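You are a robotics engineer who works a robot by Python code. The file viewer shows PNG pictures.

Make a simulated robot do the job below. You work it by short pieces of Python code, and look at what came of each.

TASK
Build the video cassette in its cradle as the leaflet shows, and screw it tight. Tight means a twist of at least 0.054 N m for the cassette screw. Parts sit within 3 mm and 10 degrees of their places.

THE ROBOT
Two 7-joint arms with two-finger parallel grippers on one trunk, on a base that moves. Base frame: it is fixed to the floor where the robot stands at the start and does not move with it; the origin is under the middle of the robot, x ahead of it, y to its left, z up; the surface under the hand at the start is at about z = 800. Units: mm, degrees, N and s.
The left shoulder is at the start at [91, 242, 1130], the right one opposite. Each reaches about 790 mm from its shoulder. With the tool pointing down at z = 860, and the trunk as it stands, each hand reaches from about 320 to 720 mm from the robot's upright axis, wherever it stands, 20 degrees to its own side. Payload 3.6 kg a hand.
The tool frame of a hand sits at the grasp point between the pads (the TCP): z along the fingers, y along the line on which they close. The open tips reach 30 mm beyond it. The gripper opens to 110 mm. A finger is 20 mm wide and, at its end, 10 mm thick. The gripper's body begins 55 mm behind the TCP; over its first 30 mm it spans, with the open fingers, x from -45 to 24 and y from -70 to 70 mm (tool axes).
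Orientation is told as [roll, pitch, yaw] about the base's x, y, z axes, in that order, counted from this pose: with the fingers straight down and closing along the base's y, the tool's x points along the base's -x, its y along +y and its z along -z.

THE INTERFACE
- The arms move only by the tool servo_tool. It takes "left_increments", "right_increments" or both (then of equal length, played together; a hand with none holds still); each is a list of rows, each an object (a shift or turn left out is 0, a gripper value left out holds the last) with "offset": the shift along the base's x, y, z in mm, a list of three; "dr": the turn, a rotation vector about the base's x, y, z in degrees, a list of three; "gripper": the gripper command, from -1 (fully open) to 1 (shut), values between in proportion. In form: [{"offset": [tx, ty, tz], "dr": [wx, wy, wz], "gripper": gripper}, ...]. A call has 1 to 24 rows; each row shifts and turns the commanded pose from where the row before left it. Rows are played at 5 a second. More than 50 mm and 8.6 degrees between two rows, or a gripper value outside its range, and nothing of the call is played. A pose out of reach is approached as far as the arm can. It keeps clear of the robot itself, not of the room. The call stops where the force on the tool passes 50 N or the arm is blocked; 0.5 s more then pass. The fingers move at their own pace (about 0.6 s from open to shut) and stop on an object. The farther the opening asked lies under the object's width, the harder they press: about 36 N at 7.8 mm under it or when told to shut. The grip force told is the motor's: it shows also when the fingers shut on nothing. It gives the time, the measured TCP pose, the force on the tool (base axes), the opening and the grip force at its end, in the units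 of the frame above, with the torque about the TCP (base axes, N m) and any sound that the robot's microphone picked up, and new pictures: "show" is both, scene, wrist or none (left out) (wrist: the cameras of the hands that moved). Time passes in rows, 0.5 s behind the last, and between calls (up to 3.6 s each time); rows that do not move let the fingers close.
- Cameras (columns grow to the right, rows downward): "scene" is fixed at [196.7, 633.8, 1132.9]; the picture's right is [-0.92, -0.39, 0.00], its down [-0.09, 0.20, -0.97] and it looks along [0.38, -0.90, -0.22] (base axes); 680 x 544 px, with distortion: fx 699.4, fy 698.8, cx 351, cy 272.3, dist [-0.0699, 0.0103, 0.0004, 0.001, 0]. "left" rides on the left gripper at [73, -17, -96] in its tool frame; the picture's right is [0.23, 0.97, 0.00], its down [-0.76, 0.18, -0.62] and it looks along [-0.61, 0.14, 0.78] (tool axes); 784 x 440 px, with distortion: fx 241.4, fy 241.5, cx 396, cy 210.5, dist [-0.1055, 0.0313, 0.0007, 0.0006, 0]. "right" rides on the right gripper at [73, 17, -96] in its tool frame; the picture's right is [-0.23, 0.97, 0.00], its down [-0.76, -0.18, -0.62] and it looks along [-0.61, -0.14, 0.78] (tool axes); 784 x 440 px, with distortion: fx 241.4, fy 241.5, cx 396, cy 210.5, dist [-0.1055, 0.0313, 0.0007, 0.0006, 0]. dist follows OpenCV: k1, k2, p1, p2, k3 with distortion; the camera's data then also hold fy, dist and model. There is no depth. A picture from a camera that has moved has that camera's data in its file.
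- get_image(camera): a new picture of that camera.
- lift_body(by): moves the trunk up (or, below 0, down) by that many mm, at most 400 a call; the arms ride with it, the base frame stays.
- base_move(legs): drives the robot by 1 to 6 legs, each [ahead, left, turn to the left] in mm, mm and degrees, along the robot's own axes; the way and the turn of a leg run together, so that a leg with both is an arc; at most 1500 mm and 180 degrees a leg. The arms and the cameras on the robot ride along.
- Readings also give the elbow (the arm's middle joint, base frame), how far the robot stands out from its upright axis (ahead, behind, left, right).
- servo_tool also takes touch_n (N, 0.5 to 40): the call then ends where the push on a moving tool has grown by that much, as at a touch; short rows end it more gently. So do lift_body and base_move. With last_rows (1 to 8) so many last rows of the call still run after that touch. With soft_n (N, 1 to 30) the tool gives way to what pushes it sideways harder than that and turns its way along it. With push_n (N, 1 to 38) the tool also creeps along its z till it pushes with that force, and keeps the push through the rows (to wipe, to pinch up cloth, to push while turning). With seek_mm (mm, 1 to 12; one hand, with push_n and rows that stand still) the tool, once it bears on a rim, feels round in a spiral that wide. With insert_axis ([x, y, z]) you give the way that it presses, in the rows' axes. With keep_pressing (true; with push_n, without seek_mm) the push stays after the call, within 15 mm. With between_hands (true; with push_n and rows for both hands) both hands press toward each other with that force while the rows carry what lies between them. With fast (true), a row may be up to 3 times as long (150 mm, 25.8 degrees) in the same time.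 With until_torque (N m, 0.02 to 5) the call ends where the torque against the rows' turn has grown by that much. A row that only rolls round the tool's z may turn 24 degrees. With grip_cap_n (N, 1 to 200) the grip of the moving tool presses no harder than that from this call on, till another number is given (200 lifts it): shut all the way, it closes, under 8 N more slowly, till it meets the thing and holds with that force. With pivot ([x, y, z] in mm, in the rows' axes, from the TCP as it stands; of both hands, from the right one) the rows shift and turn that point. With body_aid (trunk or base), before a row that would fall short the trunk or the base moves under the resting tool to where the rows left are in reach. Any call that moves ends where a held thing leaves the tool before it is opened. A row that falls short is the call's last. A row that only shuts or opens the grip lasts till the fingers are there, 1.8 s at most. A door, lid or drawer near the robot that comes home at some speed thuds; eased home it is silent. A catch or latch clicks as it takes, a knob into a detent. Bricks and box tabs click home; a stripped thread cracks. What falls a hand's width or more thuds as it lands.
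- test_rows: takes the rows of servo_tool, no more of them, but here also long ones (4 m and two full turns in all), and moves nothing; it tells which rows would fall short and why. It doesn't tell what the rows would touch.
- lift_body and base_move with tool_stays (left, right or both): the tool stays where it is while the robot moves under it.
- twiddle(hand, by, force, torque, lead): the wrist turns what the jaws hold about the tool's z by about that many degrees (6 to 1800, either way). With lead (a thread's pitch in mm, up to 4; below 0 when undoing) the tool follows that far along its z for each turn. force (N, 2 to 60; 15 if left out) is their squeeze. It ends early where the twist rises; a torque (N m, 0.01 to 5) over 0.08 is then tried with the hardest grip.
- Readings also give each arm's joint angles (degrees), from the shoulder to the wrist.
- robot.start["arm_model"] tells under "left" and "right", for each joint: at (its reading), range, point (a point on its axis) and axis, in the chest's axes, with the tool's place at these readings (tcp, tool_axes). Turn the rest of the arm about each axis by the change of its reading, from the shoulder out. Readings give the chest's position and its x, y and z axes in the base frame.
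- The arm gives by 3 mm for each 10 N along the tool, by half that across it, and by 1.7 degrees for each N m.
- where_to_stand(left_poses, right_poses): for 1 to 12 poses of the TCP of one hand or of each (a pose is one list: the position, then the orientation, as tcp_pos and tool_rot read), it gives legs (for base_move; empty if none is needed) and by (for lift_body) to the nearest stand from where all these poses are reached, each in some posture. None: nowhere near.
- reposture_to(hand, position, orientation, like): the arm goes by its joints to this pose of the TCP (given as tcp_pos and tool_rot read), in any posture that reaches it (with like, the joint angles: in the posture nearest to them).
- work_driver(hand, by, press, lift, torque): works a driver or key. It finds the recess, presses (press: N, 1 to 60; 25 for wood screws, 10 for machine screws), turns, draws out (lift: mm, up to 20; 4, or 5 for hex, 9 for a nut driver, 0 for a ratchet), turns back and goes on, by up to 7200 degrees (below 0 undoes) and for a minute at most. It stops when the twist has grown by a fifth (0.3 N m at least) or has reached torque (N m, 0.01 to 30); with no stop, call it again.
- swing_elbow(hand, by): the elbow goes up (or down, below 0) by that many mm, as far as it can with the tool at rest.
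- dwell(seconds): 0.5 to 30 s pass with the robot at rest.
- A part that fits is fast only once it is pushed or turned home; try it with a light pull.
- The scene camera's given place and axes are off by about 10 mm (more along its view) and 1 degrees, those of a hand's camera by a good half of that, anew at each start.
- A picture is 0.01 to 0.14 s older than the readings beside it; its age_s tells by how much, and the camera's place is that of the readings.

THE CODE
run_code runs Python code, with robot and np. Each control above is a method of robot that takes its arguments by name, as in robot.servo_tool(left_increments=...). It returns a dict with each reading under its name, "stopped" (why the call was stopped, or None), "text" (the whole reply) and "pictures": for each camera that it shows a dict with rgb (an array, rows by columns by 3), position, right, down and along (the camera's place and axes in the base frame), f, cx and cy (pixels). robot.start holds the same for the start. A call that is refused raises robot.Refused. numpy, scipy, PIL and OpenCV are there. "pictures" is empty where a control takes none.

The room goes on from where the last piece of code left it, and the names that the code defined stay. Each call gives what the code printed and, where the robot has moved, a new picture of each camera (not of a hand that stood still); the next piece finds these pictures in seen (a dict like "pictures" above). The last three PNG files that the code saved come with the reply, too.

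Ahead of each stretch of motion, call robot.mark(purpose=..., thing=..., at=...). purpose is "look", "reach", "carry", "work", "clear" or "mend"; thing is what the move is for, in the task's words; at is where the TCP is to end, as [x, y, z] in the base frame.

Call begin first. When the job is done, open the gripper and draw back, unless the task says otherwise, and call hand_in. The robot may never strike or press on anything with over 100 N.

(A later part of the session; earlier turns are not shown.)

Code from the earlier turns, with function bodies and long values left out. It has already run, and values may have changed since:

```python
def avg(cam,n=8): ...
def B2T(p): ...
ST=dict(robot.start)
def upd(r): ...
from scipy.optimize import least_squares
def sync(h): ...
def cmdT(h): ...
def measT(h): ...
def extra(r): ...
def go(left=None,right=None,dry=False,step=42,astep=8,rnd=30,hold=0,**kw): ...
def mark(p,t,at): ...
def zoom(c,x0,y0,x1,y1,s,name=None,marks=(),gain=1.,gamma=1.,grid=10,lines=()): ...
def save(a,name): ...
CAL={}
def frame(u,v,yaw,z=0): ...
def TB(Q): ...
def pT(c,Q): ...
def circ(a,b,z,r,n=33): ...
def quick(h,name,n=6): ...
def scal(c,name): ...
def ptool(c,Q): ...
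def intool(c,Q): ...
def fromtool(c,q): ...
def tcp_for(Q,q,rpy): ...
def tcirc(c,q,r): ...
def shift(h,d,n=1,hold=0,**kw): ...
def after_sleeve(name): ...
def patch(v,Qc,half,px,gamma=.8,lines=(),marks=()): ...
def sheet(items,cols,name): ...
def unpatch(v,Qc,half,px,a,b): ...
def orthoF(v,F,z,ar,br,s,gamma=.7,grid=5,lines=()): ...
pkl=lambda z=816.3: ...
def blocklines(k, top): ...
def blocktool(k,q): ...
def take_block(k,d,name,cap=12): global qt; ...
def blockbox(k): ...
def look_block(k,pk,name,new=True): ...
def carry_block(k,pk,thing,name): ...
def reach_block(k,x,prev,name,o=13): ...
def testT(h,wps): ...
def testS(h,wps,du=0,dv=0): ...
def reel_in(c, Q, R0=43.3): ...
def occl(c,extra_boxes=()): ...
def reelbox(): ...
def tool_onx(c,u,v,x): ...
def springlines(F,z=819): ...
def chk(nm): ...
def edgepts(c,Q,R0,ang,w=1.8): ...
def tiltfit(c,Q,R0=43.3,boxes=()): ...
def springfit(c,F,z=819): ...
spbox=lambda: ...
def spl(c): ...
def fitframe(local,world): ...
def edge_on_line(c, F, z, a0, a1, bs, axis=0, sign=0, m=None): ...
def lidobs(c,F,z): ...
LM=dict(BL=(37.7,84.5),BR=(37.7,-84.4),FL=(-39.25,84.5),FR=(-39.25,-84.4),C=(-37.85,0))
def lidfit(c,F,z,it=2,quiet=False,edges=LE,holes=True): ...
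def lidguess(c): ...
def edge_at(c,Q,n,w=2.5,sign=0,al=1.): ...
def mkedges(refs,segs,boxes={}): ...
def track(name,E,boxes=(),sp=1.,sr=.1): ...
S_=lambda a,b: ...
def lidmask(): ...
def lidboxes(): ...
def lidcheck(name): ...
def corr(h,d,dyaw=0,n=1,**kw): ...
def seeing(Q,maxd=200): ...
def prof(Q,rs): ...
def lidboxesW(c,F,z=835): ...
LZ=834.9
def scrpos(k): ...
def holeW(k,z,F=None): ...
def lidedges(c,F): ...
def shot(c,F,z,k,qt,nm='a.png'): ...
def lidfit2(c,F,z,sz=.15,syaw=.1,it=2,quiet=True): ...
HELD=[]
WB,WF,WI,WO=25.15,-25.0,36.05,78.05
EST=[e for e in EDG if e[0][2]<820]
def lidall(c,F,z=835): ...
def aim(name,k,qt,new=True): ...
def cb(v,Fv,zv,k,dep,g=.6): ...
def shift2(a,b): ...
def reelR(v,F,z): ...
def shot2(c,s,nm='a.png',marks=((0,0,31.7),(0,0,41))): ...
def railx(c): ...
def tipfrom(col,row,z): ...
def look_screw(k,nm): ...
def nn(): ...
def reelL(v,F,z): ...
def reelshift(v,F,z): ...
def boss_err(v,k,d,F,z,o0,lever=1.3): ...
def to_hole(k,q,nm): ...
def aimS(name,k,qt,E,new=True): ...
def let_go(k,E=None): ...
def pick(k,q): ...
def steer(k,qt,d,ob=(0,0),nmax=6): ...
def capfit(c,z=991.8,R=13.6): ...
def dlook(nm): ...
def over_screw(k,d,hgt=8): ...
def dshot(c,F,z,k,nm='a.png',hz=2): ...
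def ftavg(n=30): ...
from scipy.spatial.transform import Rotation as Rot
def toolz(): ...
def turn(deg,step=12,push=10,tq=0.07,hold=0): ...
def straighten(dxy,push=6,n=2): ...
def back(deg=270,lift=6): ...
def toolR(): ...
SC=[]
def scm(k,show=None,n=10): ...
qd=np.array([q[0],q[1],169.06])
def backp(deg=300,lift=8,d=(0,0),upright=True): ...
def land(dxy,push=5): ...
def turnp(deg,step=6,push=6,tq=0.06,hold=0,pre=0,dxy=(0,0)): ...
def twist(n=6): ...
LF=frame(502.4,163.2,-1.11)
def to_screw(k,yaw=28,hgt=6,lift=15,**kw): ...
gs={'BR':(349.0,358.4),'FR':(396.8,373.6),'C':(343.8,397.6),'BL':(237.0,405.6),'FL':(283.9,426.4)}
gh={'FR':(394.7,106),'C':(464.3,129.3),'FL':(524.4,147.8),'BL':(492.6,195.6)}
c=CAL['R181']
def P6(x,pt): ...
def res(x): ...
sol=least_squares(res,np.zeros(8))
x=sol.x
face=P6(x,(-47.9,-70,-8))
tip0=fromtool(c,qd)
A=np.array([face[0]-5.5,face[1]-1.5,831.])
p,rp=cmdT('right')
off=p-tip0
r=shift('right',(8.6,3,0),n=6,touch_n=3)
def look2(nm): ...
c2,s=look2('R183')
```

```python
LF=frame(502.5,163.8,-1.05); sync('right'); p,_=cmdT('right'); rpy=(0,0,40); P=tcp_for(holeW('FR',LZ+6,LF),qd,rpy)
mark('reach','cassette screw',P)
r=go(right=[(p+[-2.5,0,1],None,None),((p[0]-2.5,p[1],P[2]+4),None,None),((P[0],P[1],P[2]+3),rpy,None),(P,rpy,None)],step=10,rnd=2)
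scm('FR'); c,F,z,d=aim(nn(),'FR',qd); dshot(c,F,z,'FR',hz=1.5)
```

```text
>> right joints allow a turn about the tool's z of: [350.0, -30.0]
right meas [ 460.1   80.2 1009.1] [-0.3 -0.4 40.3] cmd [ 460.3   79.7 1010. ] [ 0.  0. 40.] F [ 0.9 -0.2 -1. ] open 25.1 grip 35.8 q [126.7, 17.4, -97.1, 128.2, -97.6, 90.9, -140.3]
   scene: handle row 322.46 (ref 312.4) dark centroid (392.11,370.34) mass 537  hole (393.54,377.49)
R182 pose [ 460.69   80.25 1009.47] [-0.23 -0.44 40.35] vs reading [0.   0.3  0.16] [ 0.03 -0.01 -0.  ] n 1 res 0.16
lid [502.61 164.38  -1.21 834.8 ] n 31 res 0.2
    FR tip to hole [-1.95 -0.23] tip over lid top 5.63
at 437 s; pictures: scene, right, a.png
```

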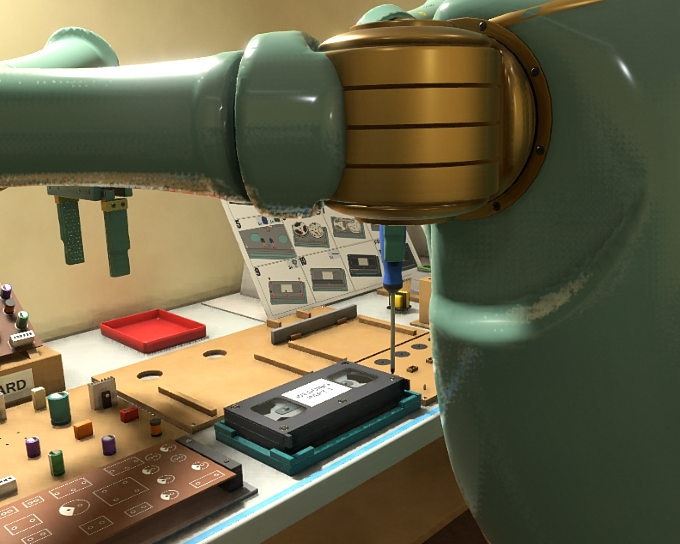

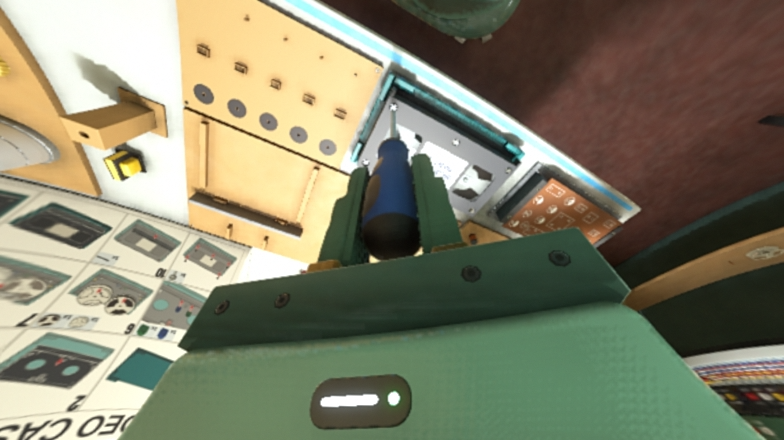

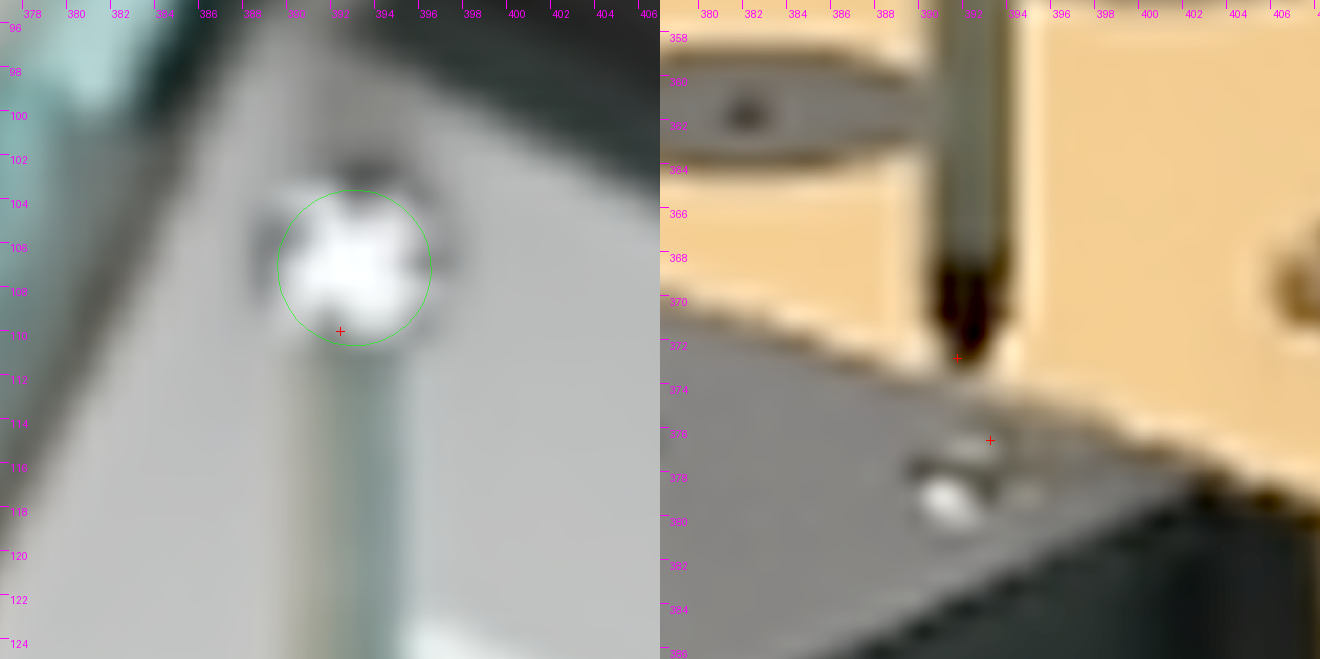

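```python
ims=[zoom(CAL[n],215,345,420,445,3.2,None,gamma=.7,grid=0) for n in ['S24','S25','S26','S27','SR108','SR118']]
save(np.vstack([np.hstack(ims[i:i+2]) for i in (0,2,4)]),'a.png')
```

```text
at 437 s; pictures: a.png
```

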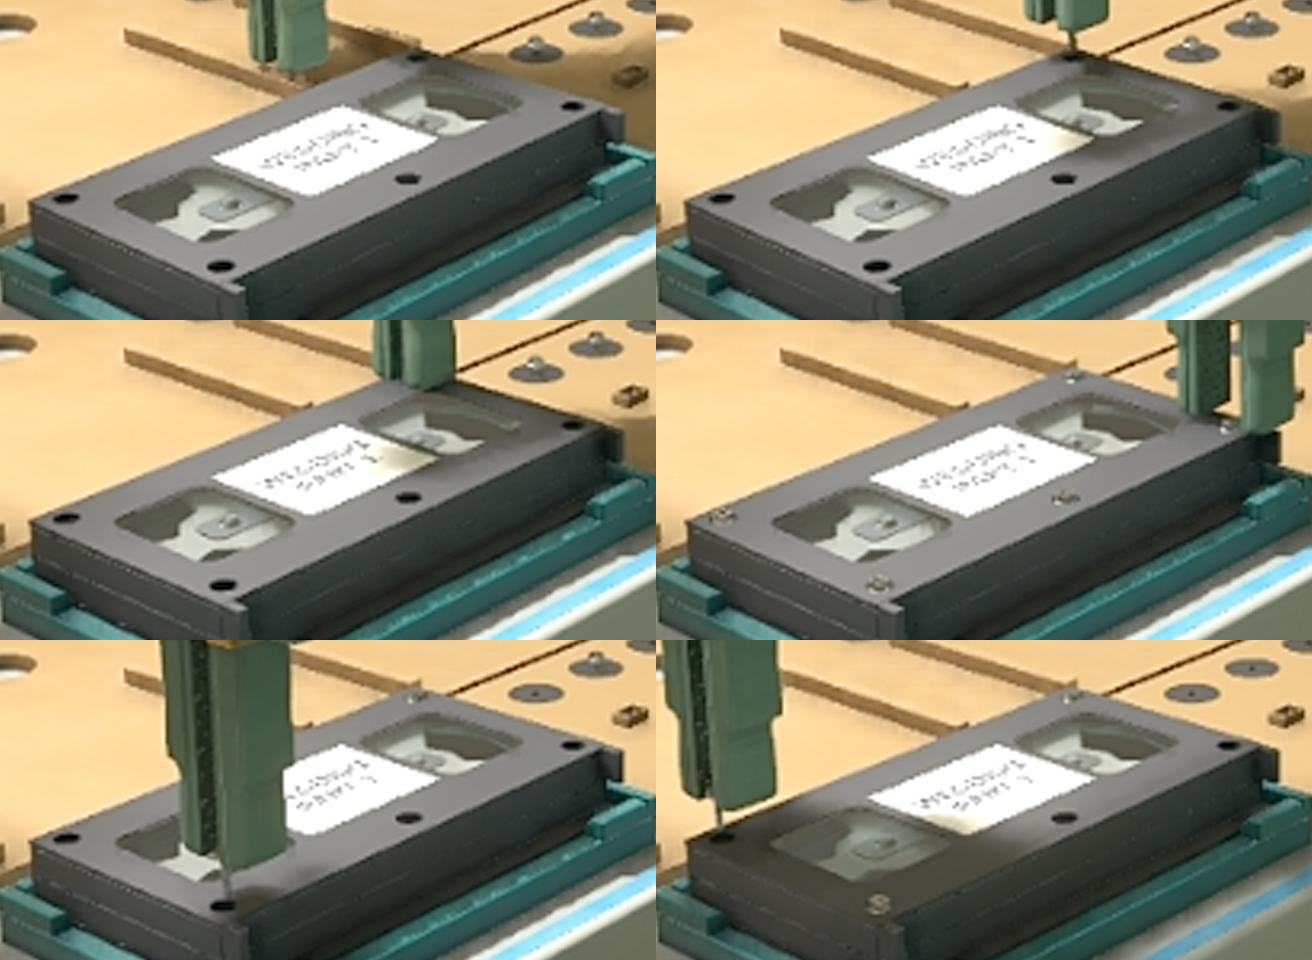

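```python
from scipy.ndimage import gaussian_filter, map_coordinates
from scipy.optimize import minimize
SREF=CAL['S24']; FREF=frame(501.7,163.4,-1.07)
def gray(im): return im.astype(float).mean(2)
HC={}
for k in LM:
    u,v=pT(SREF,holeW(k,LZ,FREF))[0]; g=gray(SREF['rgb']); u0,v0=int(round(u)),int(round(v)); w=g[v0-3:v0+4,u0-7:u0+8]
    bg=np.median(g[v0+3:v0+5,u0-5:u0+6]); lo=w.min(); ww=np.clip((bg*.8-w)/(bg*.8-lo-5),0,1); yy,xx=np.mgrid[v0-3:v0+4,u0-7:u0+8]
    HC[k]=np.array([(ww*xx).sum()/ww.sum()-u,(ww*yy).sum()/ww.sum()-v]); print(k,HC[k].round(2))
gx,gy=np.meshgrid(np.arange(-49,48.5,.8),np.arange(-95,95.1,.8)); LP=np.c_[gx.ravel(),gy.ravel()]
keep=np.ones(len(LP),bool)
for k in LM: keep&=np.hypot(LP[:,0]-LM[k][0],LP[:,1]-LM[k][1])>8
inwin=(abs(LP[:,1])>min(WI,WO)+1.5)&(abs(LP[:,1])<max(WI,WO)-1.5)&(LP[:,0]>WF+1.5)&(LP[:,0]<WB-1.5); keep&=~inwin; LP=LP[keep]
def lidpts(F):
    a=np.radians(F[1]); return np.c_[F[0][0]+LP[:,0]*np.cos(a)-LP[:,1]*np.sin(a),F[0][1]+LP[:,0]*np.sin(a)+LP[:,1]*np.cos(a),np.full(len(LP),LZ)]
def feat(im):
    g=np.log(gray(im)+15); return gaussian_filter(g,.7)-gaussian_filter(g,2.)
_f=feat(SREF['rgb']); _p=pT(SREF,lidpts(FREF)); VREF=map_coordinates(_f,[_p[:,1],_p[:,0]],order=3)
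def scenelid(s,k=None):
    f=feat(s['rgb']); m=np.ones(len(LP),bool); p0=pT(s,lidpts(LF))
    if k: u,v=pT(s,holeW(k,LZ,LF))[0]; m=~((abs(p0[:,0]-u)<9)&(p0[:,1]<v+4))
    def res(x):
        p=pT(s,lidpts(frame(*x)))[m]; return map_coordinates(f,[p[:,1],p[:,0]],order=1)-VREF[m]
    r=least_squares(res,[LF[0][0],LF[0][1],LF[1]],loss='cauchy',f_scale=.03,diff_step=None,x_scale=[1,1,.5],jac='3-point'); return frame(*r.x),r.x
for im in (SC[0],SC[5],SC[-4],CAL['S33']['rgb'],SC[-1]): print(scenelid(dict(SREF,rgb=im),'BR')[1].round(2))
```

```text
BL [-0.74  0.29]
BR [ 0.48 -0.06]
FL [-0.57  0.74]
FR [0.78 0.72]
C [-0.79  0.63]
[502.02 162.74  -0.84]
[502.13 162.65  -0.88]
[502.34 162.69  -0.9 ]
[502.36 163.64  -0.91]
[502.36 163.64  -0.92]
at 437 s; pictures: none, as the robot has not moved
```

```python
def holecent(s,k,F):
    u,v=pT(s,holeW(k,LZ,F))[0]; g=gray(s['rgb']); u0,v0=int(round(u)),int(round(v)); w=g[v0-3:v0+4,u0-7:u0+8]
    lo=w.min(); bg=np.median(w); ww=np.clip(((bg+lo)/2+8-w)/16,0,1); yy,xx=np.mgrid[v0-3:v0+4,u0-7:u0+8]
    return np.array([(ww*xx).sum()/ww.sum()-u,(ww*yy).sum()/ww.sum()-v]),ww.sum()
AC={k:[] for k in LM}
for n,ks in (('S24',LM),('S25',['BL','FL','C','FR']),('S26',['BL','FL','C','FR']),('SR108',['BL','C','FR']),('SR118',['C','FR']),('SR127',['FR'])):
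    F_,xx=scenelid(CAL[n]); print(n,xx.round(2),end=' ')
    for k in ks:
        h,a=holecent(CAL[n],k,F_); AC[k].append(h); print(k,h.round(2),round(a),end=' ')
    print()
print(pT(SREF,holeW('BR',LZ,frame(502.13,162.65,-.88))))
```

```text
S24 [501.72 163.38  -1.06] BL [-0.46  0.31] 21 BR [0.59 0.12] 13 FL [-0.71  0.77] 27 FR [0.38 0.97] 20 C [-0.7   0.63] 22 
S25 [501.72 163.44  -1.07] BL [-0.43  0.3 ] 21 FL [-0.65  0.75] 27 C [-0.75  0.61] 21 FR [0.24 0.78] 19 
S26 [502.22 162.83  -0.7 ] BL [-0.82  0.45] 22 FL [-0.93  0.7 ] 24 C [-0.78  0.49] 24 FR [0.5  0.79] 17 
SR108 [501.97 162.83  -0.76] BL [-0.86  0.43] 22 C [-0.89  0.53] 25 FR [0.03 0.81] 19 
SR118 [502.06 162.74  -0.72] C [-0.92  0.7 ] 23 FR [0.41 0.97] 20 
SR127 [501.68 162.9   -0.66] FR [0.04 0.79] 20 
[[345.30640351 362.3799449 ]]
at 437 s; pictures: none, as the robot has not moved
```

```python
HC={'BL':np.array([-.65,.37]),'FL':np.array([-.76,.74]),'C':np.array([-.8,.6]),'FR':np.array([.1,.85]),'BR':np.array([-.2,.3])}
def barcentre(prof,x0,hw,rng=2.):
    # middle of a bar of half width hw: the place where both flanks are steepest
    xs=np.arange(-rng,rng+.01,.05); g=np.linalg.norm(np.diff(prof,axis=0),axis=1); gi=lambda x: map_coordinates(g,[x-.5],order=3,mode='nearest')
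    L_=gi(x0+xs-hw); R_=gi(x0+xs+hw); sc=np.sqrt(np.clip(L_,0,None)*np.clip(R_,0,None)); i=np.argmax(sc); return x0+xs[i],sc[i]
def robline(Y,X,Wt,y0,slope0=0,ss=.02):
    f=lambda p: np.r_[Wt*(p[0]+p[1]*(Y-y0)-X)/.2,(p[1]-slope0)/ss]
    return least_squares(f,[np.median(X-slope0*(Y-y0)),slope0],loss='cauchy').x
def fine(k,show=True,learn=True):
    global qd,LF
    s=scal(avg('scene',12),'S31'); SC.append(s['rgb']); Fs,xs=scenelid(s,k)
    name=nn(); quick('right',name,n=12); c=CAL[name]
    try: c=track(name,EST,boxes=lidall(CAL[name],LF)+HELD,sp=.6,sr=.08)
    except Exception as e: print('no track')
    F,z=lidfit2(c,Fs,LZ,sz=.2)
    T=fromtool(c,qd); H=holeW(k,T[2],F); d0=(H-T)[:2]; hgt=T[2]-z
    # scene: the shaft's line
    Ht=holeW(k,LZ+hgt,Fs); hp=pT(s,Ht)[0]+HC[k]; up=pT(s,Ht+[0,0,60])[0]+HC[k]; sl=(up[0]-hp[0])/(up[1]-hp[1]); im=s['rgb'].astype(float)
    Ju=np.array([(pT(s,Ht+e)[0]-pT(s,Ht)[0])[0] for e in ([1,0,0],[0,1,0])]); hw=2.45*np.linalg.norm(Ju); g0=hp[0]-Ju@d0
    Y=np.arange(int(hp[1])-62,int(hp[1])-3); O=np.array([barcentre(im[y],g0+sl*(y-hp[1]),hw,2.2) for y in Y]); Wt=np.clip(O[:,1]/60,0,1)
    a=robline(Y,O[:,0],Wt,hp[1],sl,.012); ms=hp[0]-a[0]
    # hand camera: the shaft's line
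    tp=ptool(c,[qd])[0]; t2=ptool(c,[np.array(qd)*[.45,.45,.5]])[0]; sl2=(t2[0]-tp[0])/(t2[1]-tp[1]); ih=c['rgb'].astype(float)
    Y=np.arange(114,135); O=np.array([barcentre(ih[y],tp[0]+sl2*(y-tp[1]),2.25+.035*(y-114),1.6) for y in Y]); W2=np.clip(O[:,1]/40,0,1)
    b=robline(Y,O[:,0],W2,tp[1],sl2,.006); Jh=np.array([(pT(c,H+e)[0]-pT(c,H)[0])[0] for e in ([1,0,0],[0,1,0])]); mh=pT(c,H)[0][0]-b[0]
    A_=np.vstack([Ju/.2,Jh/.25,np.eye(2)/.8]); y=np.r_[ms/.2,mh/.25,d0/.8]; d=np.linalg.lstsq(A_,y,rcond=None)[0]
    q=intool(c,H-np.r_[d,0])
    print('   %s lid %s  d %s (prior %s; scene %.2f px, hand %.2f px) tip height %.2f  q %s'%(k,xs.round(2),d.round(2),d0.round(2),ms,mh,hgt,q.round(2)))
    if learn: qd=np.array([.5*(q[0]+qd[0]),.5*(q[1]+qd[1]),qd[2]])
    LF=Fs
    if show:
        hz=pT(s,holeW(k,LZ,Fs))[0]+HC[k]
        A1=zoom(c,380,97,405,122,18,None,gamma=.8,grid=2,marks=[(b[0],tp[1])],lines=[(pT(c,circ(*holeW(k,z+min(max(hgt,-1),1.3),F),3.8)),(0,255,0,150))])
        B1=zoom(s,hz[0]-12.5,hz[1]-17,hz[0]+12.5,hz[1]+8,18,None,gamma=.7,grid=2,marks=[(a[0],hp[1]),hz]); save(np.hstack([A1[:449],B1[:449]]),'a.png')
    return d,hgt
d,hgt=fine('FR')
```

```text
R183 pose [ 460.69   80.23 1009.46] [-0.24 -0.44 40.35] vs reading [0.   0.28 0.15] [ 0.03 -0.01 -0.  ] n 1 res 0.14
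   FR lid [502.35 163.62  -0.93]  d [-1.44 -0.62] (prior [-1.91 -0.23]; scene 1.30 px, hand 0.01 px) tip height 5.64  q [-1.2900e+00  6.0000e-02  1.6906e+02]
at 437 s; pictures: a.png
```

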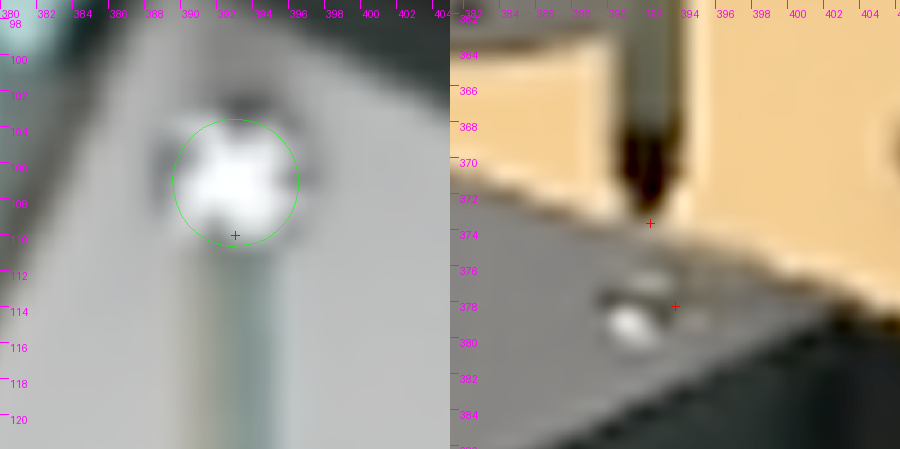

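```python
HC['FR']=np.array([-.15,.85])
def setin(d,hgt,top,push=5,gain=.9):
    dz=min(0,top+2.0-hgt)
    if np.hypot(*d)>0.35 or dz<-1: shift('right',(d[0]*gain,d[1]*gain,dz),n=1)
    r=shift('right',(0,0,0),n=1,hold=2,push_n=push); sync('right'); return r
mark('work','cassette screw',(461,80,1005))
setin((-1.3,-.45),hgt,1.3); d,hgt=fine('FR')
```

```text
right meas [ 458.6   80.3 1009. ] [-0.3 -0.4 40.3] cmd [ 459.5   79.8 1007.1] [-0.2 -0.4 40.3] F [ 0.4 -0.7 -1.2] open 25.1 grip 36.0 q [126.5, 17.3, -97.2, 128.6, -97.9, 90.7, -139.7]
right meas [ 459.7   81.1 1005.7] [-0.3 -0.4 40.3] cmd [ 459.5   79.8 1007.1] [-0.2 -0.4 40.3] F [-0.5 -1.   7.6] open 25.1 grip 36.4 q [126.3, 17.1, -97.5, 128.5, -98.2, 90.5, -139.6]
R184 pose [ 459.26   80.73 1005.88] [-0.41 -0.37 40.35] vs reading [-0.01 -0.42 -0.23] [-0.04  0.01  0.  ] n 1 res 0.28
   FR lid [502.35 163.62  -0.93]  d [-0.11 -0.79] (prior [-0.08 -0.49]; scene 0.52 px, hand -0.64 px) tip height 1.94  q [-1.5600e+00 -3.0000e-02  1.6906e+02]
at 439 s; pictures: scene, right, a.png
```

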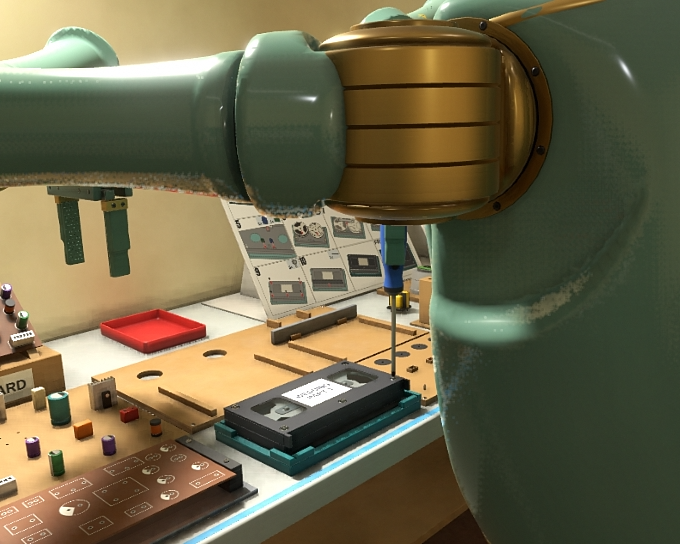

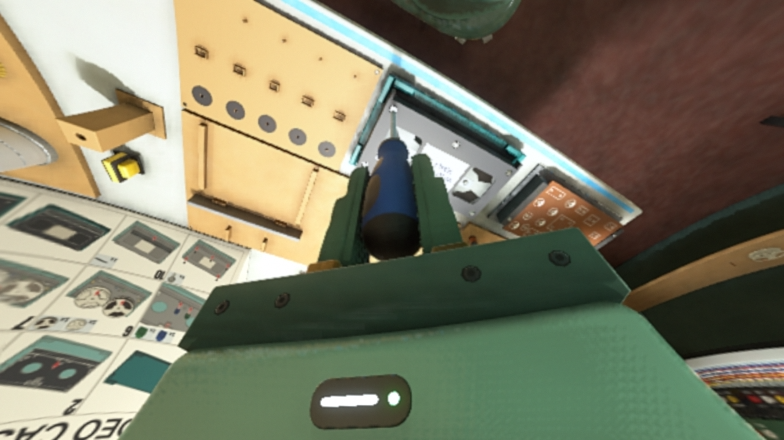

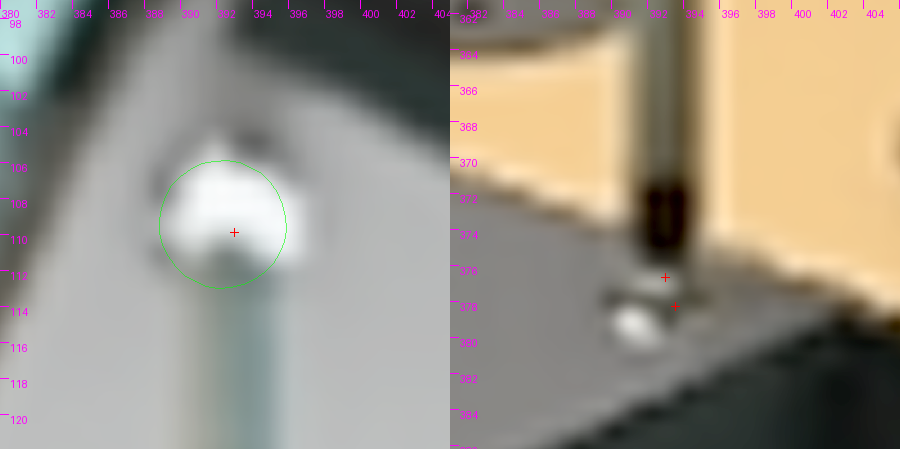

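```python
qd=np.array([-1.3,-.4,169.06])
def stroke(deg,step=12,push=8,tq=0.06,dxy=(0,0),pre=0):
    n=int(round(abs(deg)/step)); a=toolz(); o=[float(x) for x in TB(np.array([dxy[0],dxy[1],0.]))/min(n,4)]
    rows=[{}]*pre+[dict({'dr':[float(x) for x in a*deg/n]},**({'offset':o} if i<4 and any(dxy) else {})) for i in range(n)]; kw={}
    if tq: kw['until_torque']=tq
    y0=ST['right_joint angles'][6]; t0=ST['time']
    r=upd(robot.servo_tool(right_increments=rows,push_n=push,pivot=[float(x) for x in toolR()@np.array(qd)],**kw))
    for l in r['text'].split('\n'):
        if not l.startswith(('time','left','right_','right j','trunk','robot x','stands','chest')): print('  >>',l)
    sync('right'); p,rr=measT('right')
    print('J7',y0,'->',ST['right_joint angles'][6],'dt',round(ST['time']-t0,1),'pose',p.round(1),rr.round(1),'F',B2T(ST['right_ft_force']).round(1),'T',ST['right_torque'],'open',ST['right_opening']); return r
r=stroke(288,12,8); d,hgt=fine('FR',learn=False)
```

```text
J7 -139.6 -> 140.4 dt 5.3 pose [ 458.8   79.  1005.2] [ -0.9   0.  112.3] F [0.1 0.3 6.9] T [-0.08, -0.04, 0.01] open 25.1
R185 pose [ 458.87   79.11 1005.48] [-9.3000e-01  8.0000e-02  1.1232e+02] vs reading [ 0.31 -0.01  0.08] [-0.01 -0.02  0.01] n 12 res 0.18
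   FR lid [502.35 163.62  -0.93]  d [ 1.46 -1.8 ] (prior [ 0.24 -0.67]; scene 0.16 px, hand -1.46 px) tip height 1.57  q [ -2.82   0.3  169.05]
at 444 s; pictures: scene, right, a.png
```

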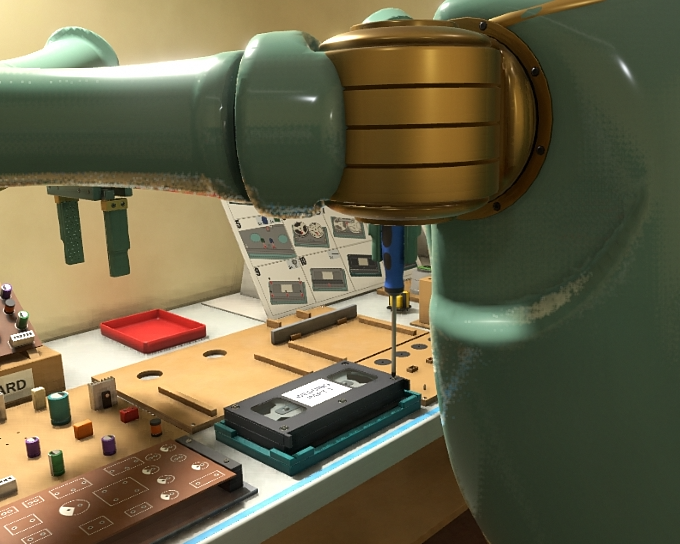

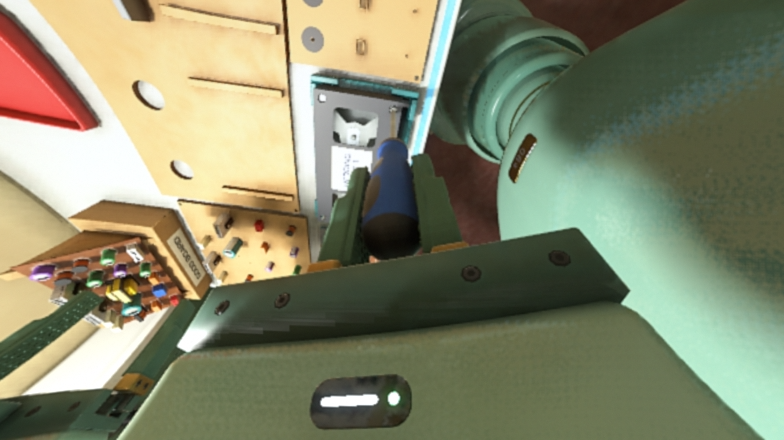

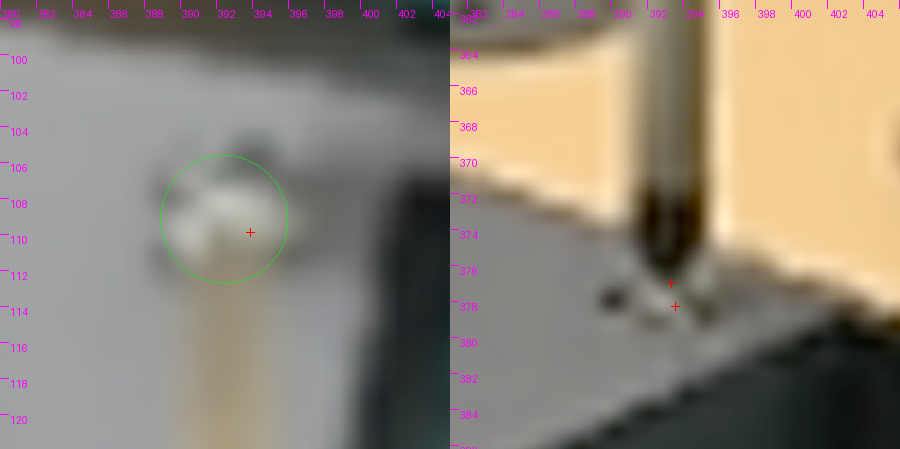

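```python
def fine(k,show=True,learn=True):
    global qd,LF
    s=scal(avg('scene',12),'S31'); SC.append(s['rgb']); Fs,xs=scenelid(s,k)
    name=nn(); quick('right',name,n=12); c=CAL[name]
    import io,contextlib
    with contextlib.redirect_stdout(io.StringIO()):
        try: c=track(name,EST,boxes=lidall(CAL[name],LF)+HELD,sp=.6,sr=.08)
        except Exception as e: pass
    F,z=lidfit2(c,Fs,LZ,sz=.2)
    T=fromtool(c,qd); H=holeW(k,T[2],F); d0=(H-T)[:2]; hgt=T[2]-z
    Ht=holeW(k,LZ+hgt,Fs); hp=pT(s,Ht)[0]+HC[k]; up=pT(s,Ht+[0,0,60])[0]+HC[k]; sl=(up[0]-hp[0])/(up[1]-hp[1]); im=s['rgb'].astype(float)
    Ju=np.array([(pT(s,Ht+e)[0]-pT(s,Ht)[0])[0] for e in ([1,0,0],[0,1,0])]); hw=2.45*np.linalg.norm(Ju); g0=hp[0]-Ju@d0
    Y=np.arange(int(hp[1])-62,int(hp[1])-3); O=np.array([barcentre(im[y],g0+sl*(y-hp[1]),hw,2.2) for y in Y]); Wt=np.clip(O[:,1]/60,0,1)
    a=robline(Y,O[:,0],Wt,hp[1],sl,.012); ms=hp[0]-a[0]
    ex=(fromtool(c,np.array(qd)+[1,0,0])-T)[:2]; ey=(fromtool(c,np.array(qd)+[0,1,0])-T)[:2]
    A_=np.vstack([Ju/.25,ex/.9,ey/.4]); y=np.r_[ms/.25,ex@d0/.9,ey@d0/.4]; d=np.linalg.lstsq(A_,y,rcond=None)[0]
    q=intool(c,H-np.r_[d,0])
    print('   %s %s lid %s  d %s (prior %s; scene %.2f px) tip height %.2f  q %s'%(name,k,xs.round(2),d.round(2),d0.round(2),ms,hgt,q[:2].round(2)))
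    if learn: qd=np.array([.5*(q[0]+qd[0]),.2*q[1]+.8*qd[1],qd[2]])
    LF=Fs
    hz=pT(s,holeW(k,LZ,Fs))[0]+HC[k]
    A1=zoom(c,384,101,402,119,12,None,gamma=.9,grid=2,marks=ptool(c,[qd]),lines=[(pT(c,circ(*holeW(k,z+min(max(hgt,-1),1.3),F),3.8)),(0,255,0,120))])
    B1=zoom(s,hz[0]-9,hz[1]-12,hz[0]+9,hz[1]+6,12,None,gamma=.7,grid=2,marks=[(a[0],hp[1]),hz]); FI.append(np.vstack([A1[:215,:215],B1[:215,:215]]))
    L_=FI[-12:]; L_=L_+[L_[0]*0]*(-len(L_)%6 if len(L_)>6 else 0); save(np.vstack([np.hstack(L_[i:i+6]) for i in range(0,len(L_),6)]),'a.png')
    return d,hgt
FI=[]; BIAS=np.zeros(2)
def backp(deg,lift,d=(0,0)):
    n=int(np.ceil(deg/23.5)); a=toolz(); R0=toolR(); q=np.array(qd); Rn=Rot.from_rotvec(np.radians(-a*deg)).as_matrix()@R0
    w=np.cross(a,[0,0,-1.]); w=w*.7 if np.degrees(np.linalg.norm(w))>.6 else w*0
    Rf=Rot.from_rotvec(w).as_matrix()@Rn; dp=R0@q-Rf@q+TB(np.array([d[0],d[1],0.])); dp[2]=0
    rows=[{'offset':[0,0,lift/2]}]*2
    if w.any(): rows=rows+[{'dr':[float(x) for x in np.degrees(w)],'offset':[float(x) for x in (R0@q-Rot.from_rotvec(w).as_matrix()@R0@q)]}]; dp=dp-np.array(rows[-1]['offset']); a=Rot.from_rotvec(w).apply(a)
    rows=rows+[{'dr':[float(x) for x in -a*deg/n],'offset':[float(x) for x in dp/n]}]*n
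    r=upd(robot.servo_tool(right_increments=rows)); sync('right')
    if r['stopped']: print('STOPPED',r['stopped'])
    p,rr=measT('right'); print('back: J7',ST['right_joint angles'][6],p.round(1),rr.round(1),'F',B2T(ST['right_ft_force']).round(1)); return r
def setin(d,hgt,top,push=5,gain=.9):
    dz=min(0,top+2.0-hgt)
    if np.hypot(*d)>0.45 or dz<-1.5: upd(robot.servo_tool(right_increments=[{'offset':[float(x) for x in TB(np.array([d[0]*gain,d[1]*gain,dz]))]}]))
    r=upd(robot.servo_tool(right_increments=[{}]*3,push_n=push)); sync('right'); print('set in: F',B2T(ST['right_ft_force']).round(1)); return r
d,hgt=fine('FR',learn=False)
backp(288,6,d); d,hgt=fine('FR')
```

```text
R186 FR lid [502.35 163.62  -0.92]  d [ 0.21 -0.5 ] (prior [ 0.23 -0.4 ]; scene 0.15 px) tip height 1.59  q [-1.39 -0.46]
back: J7 -139.9 [ 460.6   79.7 1007.6] [ 0.4 -0.5 39.9] F [ 0.6  0.5 -0.3]
   R187 FR lid [502.35 163.62  -0.93]  d [ 0.52 -0.93] (prior [ 0.37 -1.06]; scene 0.13 px) tip height 4.24  q [-1.1 -0.4]
at 448 s; pictures: scene, right, a.png
```

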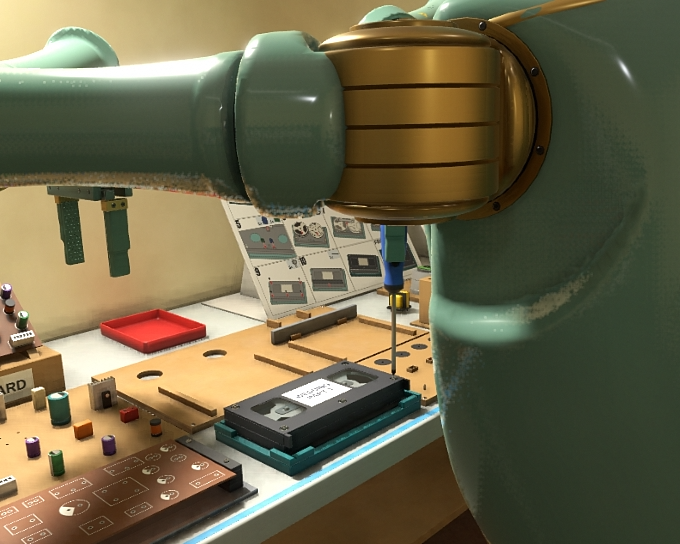

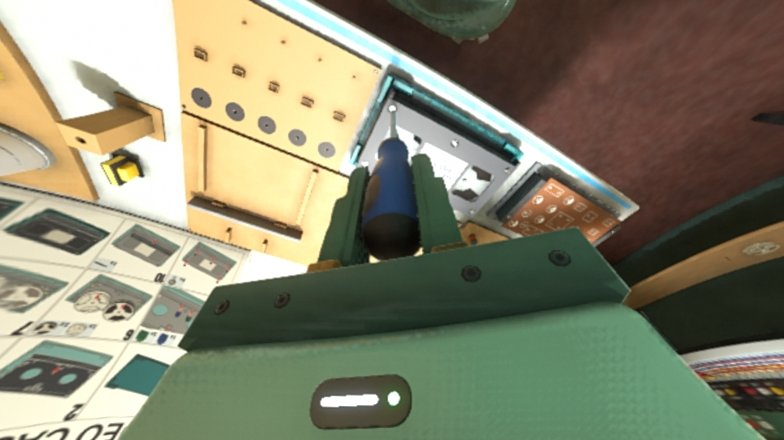

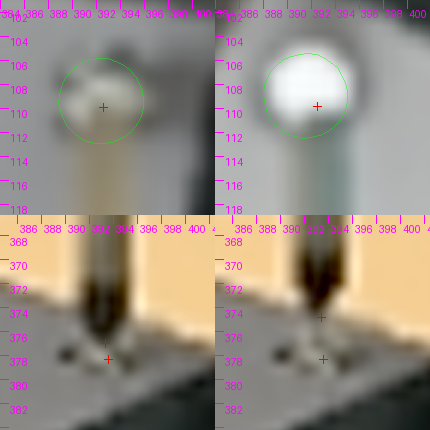

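```python
HC['FR']=np.array([-.6,.85])
def cycle(k,d,hgt,top,deg=300,step=12.5,push=8,tq=0.06,go_back=True):
    global BIAS
    setin(d,hgt,top); d,hgt=fine(k,learn=False)
    if np.hypot(*d)>1.1:
        print('off the middle: again'); upd(robot.servo_tool(right_increments=[{'offset':[0,0,3.5]}])); d,h2=fine(k); setin(d,h2,hgt); d,hgt=fine(k,learn=False)
        if np.hypot(*d)>1.3: return d,hgt,None,'off'
    r=stroke(deg,step,push,tq,dxy=d*.7); d,h1=fine(k,learn=False)
    if r['stopped']: return d,h1,h1,'stop'
    if not go_back: return d,h1,h1,'end'
    inn=h1<top-1.6; top=h1+(2.7 if inn else 0)
    backp(deg,8.5 if inn else 5.5,d*.7+BIAS); d,hgt=fine(k); BIAS=BIAS+.6*d
    return d,hgt,top,'ok'
FI=[]; d,hgt=fine('FR'); top=1.55; BIAS=.6*d
for i in range(2):
    d,hgt,top,st=cycle('FR',d,hgt,top,deg=300); print('==',st,top,BIAS.round(2))
    if st!='ok': break
```

```text
R188 FR lid [502.35 163.62  -0.93]  d [ 0.85 -0.56] (prior [ 0.41 -0.92]; scene -0.33 px) tip height 4.27  q [-0.64 -0.4 ]
set in: F [0.3 0.2 4.4]
   R189 FR lid [502.35 163.62  -0.92]  d [-0.44 -0.76] (prior [-0.44 -0.76]; scene 0.71 px) tip height 1.37  q [-0.92 -0.4 ]
J7 -139.5 -> 151.5 dt 5.3 pose [ 462.1   81.2 1001.5] [-0.2  0.1 99.9] F [-1.2 -0.3  7.5] T [-0.11, 0.2, -0.04] open 25.1
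   R190 FR lid [502.35 163.64  -0.92]  d [-0.38  1.11] (prior [-0.39  1.04]; scene -0.35 px) tip height -1.62  q [-0.86 -0.38]
back: J7 -139.4 [ 459.3   82.3 1008. ] [-0.6 -0.6 40. ] F [-0.7  0.7 -1. ]
   R191 FR lid [502.36 163.65  -0.93]  d [-1.64 -0.85] (prior [-1.11 -0.41]; scene 1.65 px) tip height 4.25  q [-1.61 -0.4 ]
== ok 1.084267262628555 [-0.48 -0.85]
set in: F [-0.7 -0.2  5.9]
   R192 FR lid [502.36 163.65  -0.93]  d [-0.9  -0.04] (prior [-0.89 -0.03]; scene 0.63 px) tip height 0.71  q [-1.28 -0.4 ]
J7 -138.8 -> 150.8 dt 5.3 pose [ 458.8   79.1 1003.8] [-7.000e-01  1.000e-01  1.003e+02] F [-0.5 -1.5  7. ] T [0.03, 0.09, -0.01] open 25.1
   R193 FR lid [502.35 163.62  -0.93]  d [0.59 1.98] (prior [0.56 1.8 ]; scene -1.51 px) tip height 0.20  q [-1.09 -0.33]
back: J7 -139.9 [ 460.    79.5 1005.6] [-0.2  0.  40.1] F [ 0.6  0.4 -0.2]
   R194 FR lid [502.35 163.63  -0.93]  d [0.22 0.21] (prior [0.37 0.33]; scene -0.25 px) tip height 1.49  q [-1.46 -0.4 ]
== ok 0.2032937886348236 [-0.35 -0.72]
at 469 s; pictures: scene, a.png
```

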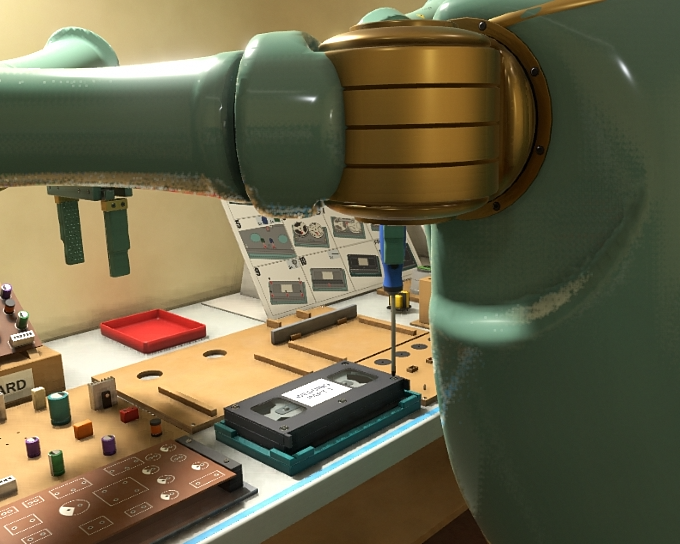

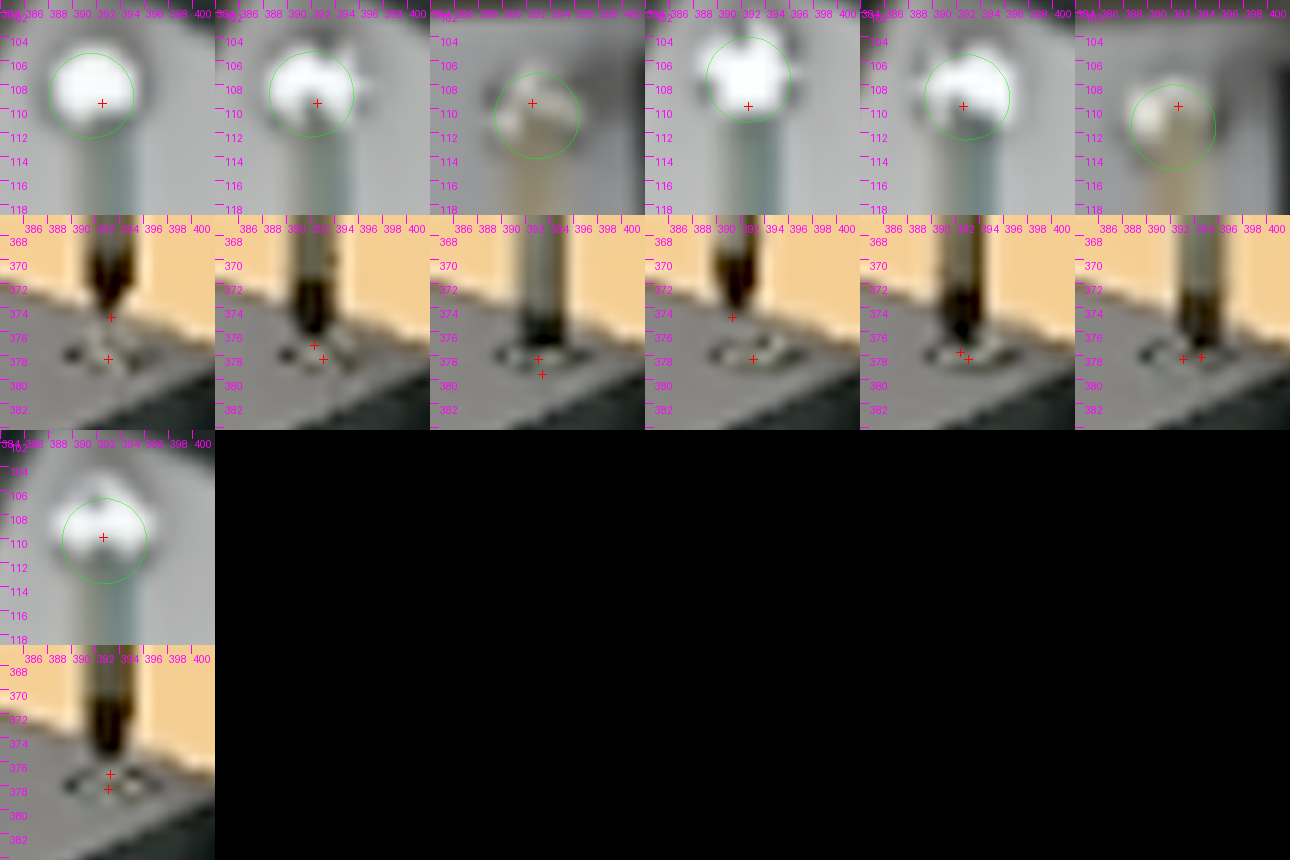

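```python
HC['FR']=np.array([-.35,.85]); DRIFT=np.array([.3,1.0])
def stroke(deg,step=12,push=8,tq=0.06,dxy=(0,0),pre=0,drift=(0,0)):
    n=int(round(abs(deg)/step)); a=toolz(); o=TB(np.array([dxy[0],dxy[1],0.]))/min(n,4); dr_=TB(np.array([drift[0],drift[1],0.]))/n
    rows=[{}]*pre+[{'dr':[float(x) for x in a*deg/n],'offset':[float(x) for x in (o if i<4 else 0*o)+dr_]} for i in range(n)]; kw={}
    if tq: kw['until_torque']=tq
    y0=ST['right_joint angles'][6]; t0=ST['time']
    r=upd(robot.servo_tool(right_increments=rows,push_n=push,pivot=[float(x) for x in toolR()@np.array(qd)],**kw))
    for l in r['text'].split('\n'):
        if not l.startswith(('time','left','right_','right j','trunk','robot x','stands','chest')): print('  >>',l)
    sync('right'); p,rr=measT('right')
    print('J7',y0,'->',ST['right_joint angles'][6],'dt',round(ST['time']-t0,1),'pose',p.round(1),rr.round(1),'F',B2T(ST['right_ft_force']).round(1),'T',ST['right_torque'],'open',ST['right_opening']); return r
def cycle(k,d,hgt,top,deg=300,step=12.5,push=8,tq=0.06,go_back=True):
    global BIAS,DRIFT
    setin(d,hgt,top); d,hgt=fine(k,learn=False)
    if np.hypot(*d)>1.1:
        print('off the middle: again'); upd(robot.servo_tool(right_increments=[{'offset':[0,0,3.5]}])); d,h2=fine(k); setin(d,h2,hgt); d,hgt=fine(k,learn=False)
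        if np.hypot(*d)>1.3: return d,hgt,None,'off'
    r=stroke(deg,step,push,tq,dxy=d*.7,drift=DRIFT*deg/300); d,h1=fine(k,learn=False)
    if r['stopped']: return d,h1,h1,'stop'
    DRIFT=DRIFT+.4*d
    if not go_back: return d,h1,h1,'end'
    inn=h1<top-1.6; top=h1+(2.7 if inn else 0)
    backp(deg,9 if inn else 6.2,d*.7+BIAS); d,hgt=fine(k); BIAS=BIAS+.5*d
    return d,hgt,top,'ok'
FI=[]; d,hgt=fine('FR',learn=False)
for i in range(2):
    d,hgt,top,st=cycle('FR',d,hgt,top,deg=300); print('==',st,top,BIAS.round(2),DRIFT.round(2))
    if st!='ok': break
```

```text
R195 FR lid [502.36 163.63  -0.93]  d [-0.    0.06] (prior [0.2  0.23]; scene -0.01 px) tip height 1.46  q [-1.63 -0.4 ]
set in: F [-0.8 -0.4  7.3]
   R196 FR lid [502.36 163.64  -0.92]  d [-0.33  0.04] (prior [-0.43 -0.05]; scene 0.19 px) tip height 0.13  q [-1.23 -0.4 ]
J7 -139.6 -> 150.4 dt 5.3 pose [ 461.2   78.5 1004.1] [  0.    0.6 100.4] F [ 0.4 -1.1  6.7] T [-0.09, 0.18, 0.01] open 25.1
   R197 FR lid [502.36 163.64  -0.92]  d [-0.13  2.08] (prior [-0.07  2.41]; scene -0.97 px) tip height 0.29  q [-1.67 -0.52]
back: J7 -139.8 [ 459.6   81.  1006.4] [-0.5  0.  40.1] F [-0.5 -0.6 -0.5]
   R198 FR lid [502.36 163.64  -0.93]  d [-0.18  0.46] (prior [0.09 0.69]; scene -0.10 px) tip height 2.65  q [-1.71 -0.4 ]
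== ok 0.2916402675006111 [-0.43 -0.49] [0.25 1.83]
set in: F [-0.8 -0.1  4.2]
   R199 FR lid [502.36 163.64  -0.92]  d [-0.33 -0.22] (prior [-0.33 -0.22]; scene 0.35 px) tip height -0.25  q [-1.54 -0.4 ]
J7 -139.3 -> 151.1 dt 6.4 pose [ 460.7   82.8 1001.7] [ -0.6   0.5 100.4] F [ 0.3 -0.3  6. ] T [-0.1, -0.05, 0.03] open 25.1
   R200 FR lid [502.3  163.67  -0.92]  d [-0.72 -1.03] (prior [-0.82 -1.6 ]; scene 0.94 px) tip height -1.41  q [-0.99 -0.2 ]
back: J7 -140.4 [ 458.9   81.7 1009.3] [-0.2  0.3 40.1] F [-0.8 -0.1 -0.3]
   R201 FR lid [502.3  163.68  -0.91]  d [ 1.33 -0.95] (prior [ 1.56 -0.76]; scene -0.37 px) tip height 5.72  q [-1.83 -0.4 ]
== ok 1.2917317303593565 [ 0.23 -0.96] [-0.04  1.42]
at 490 s; pictures: scene, right, a.png
```

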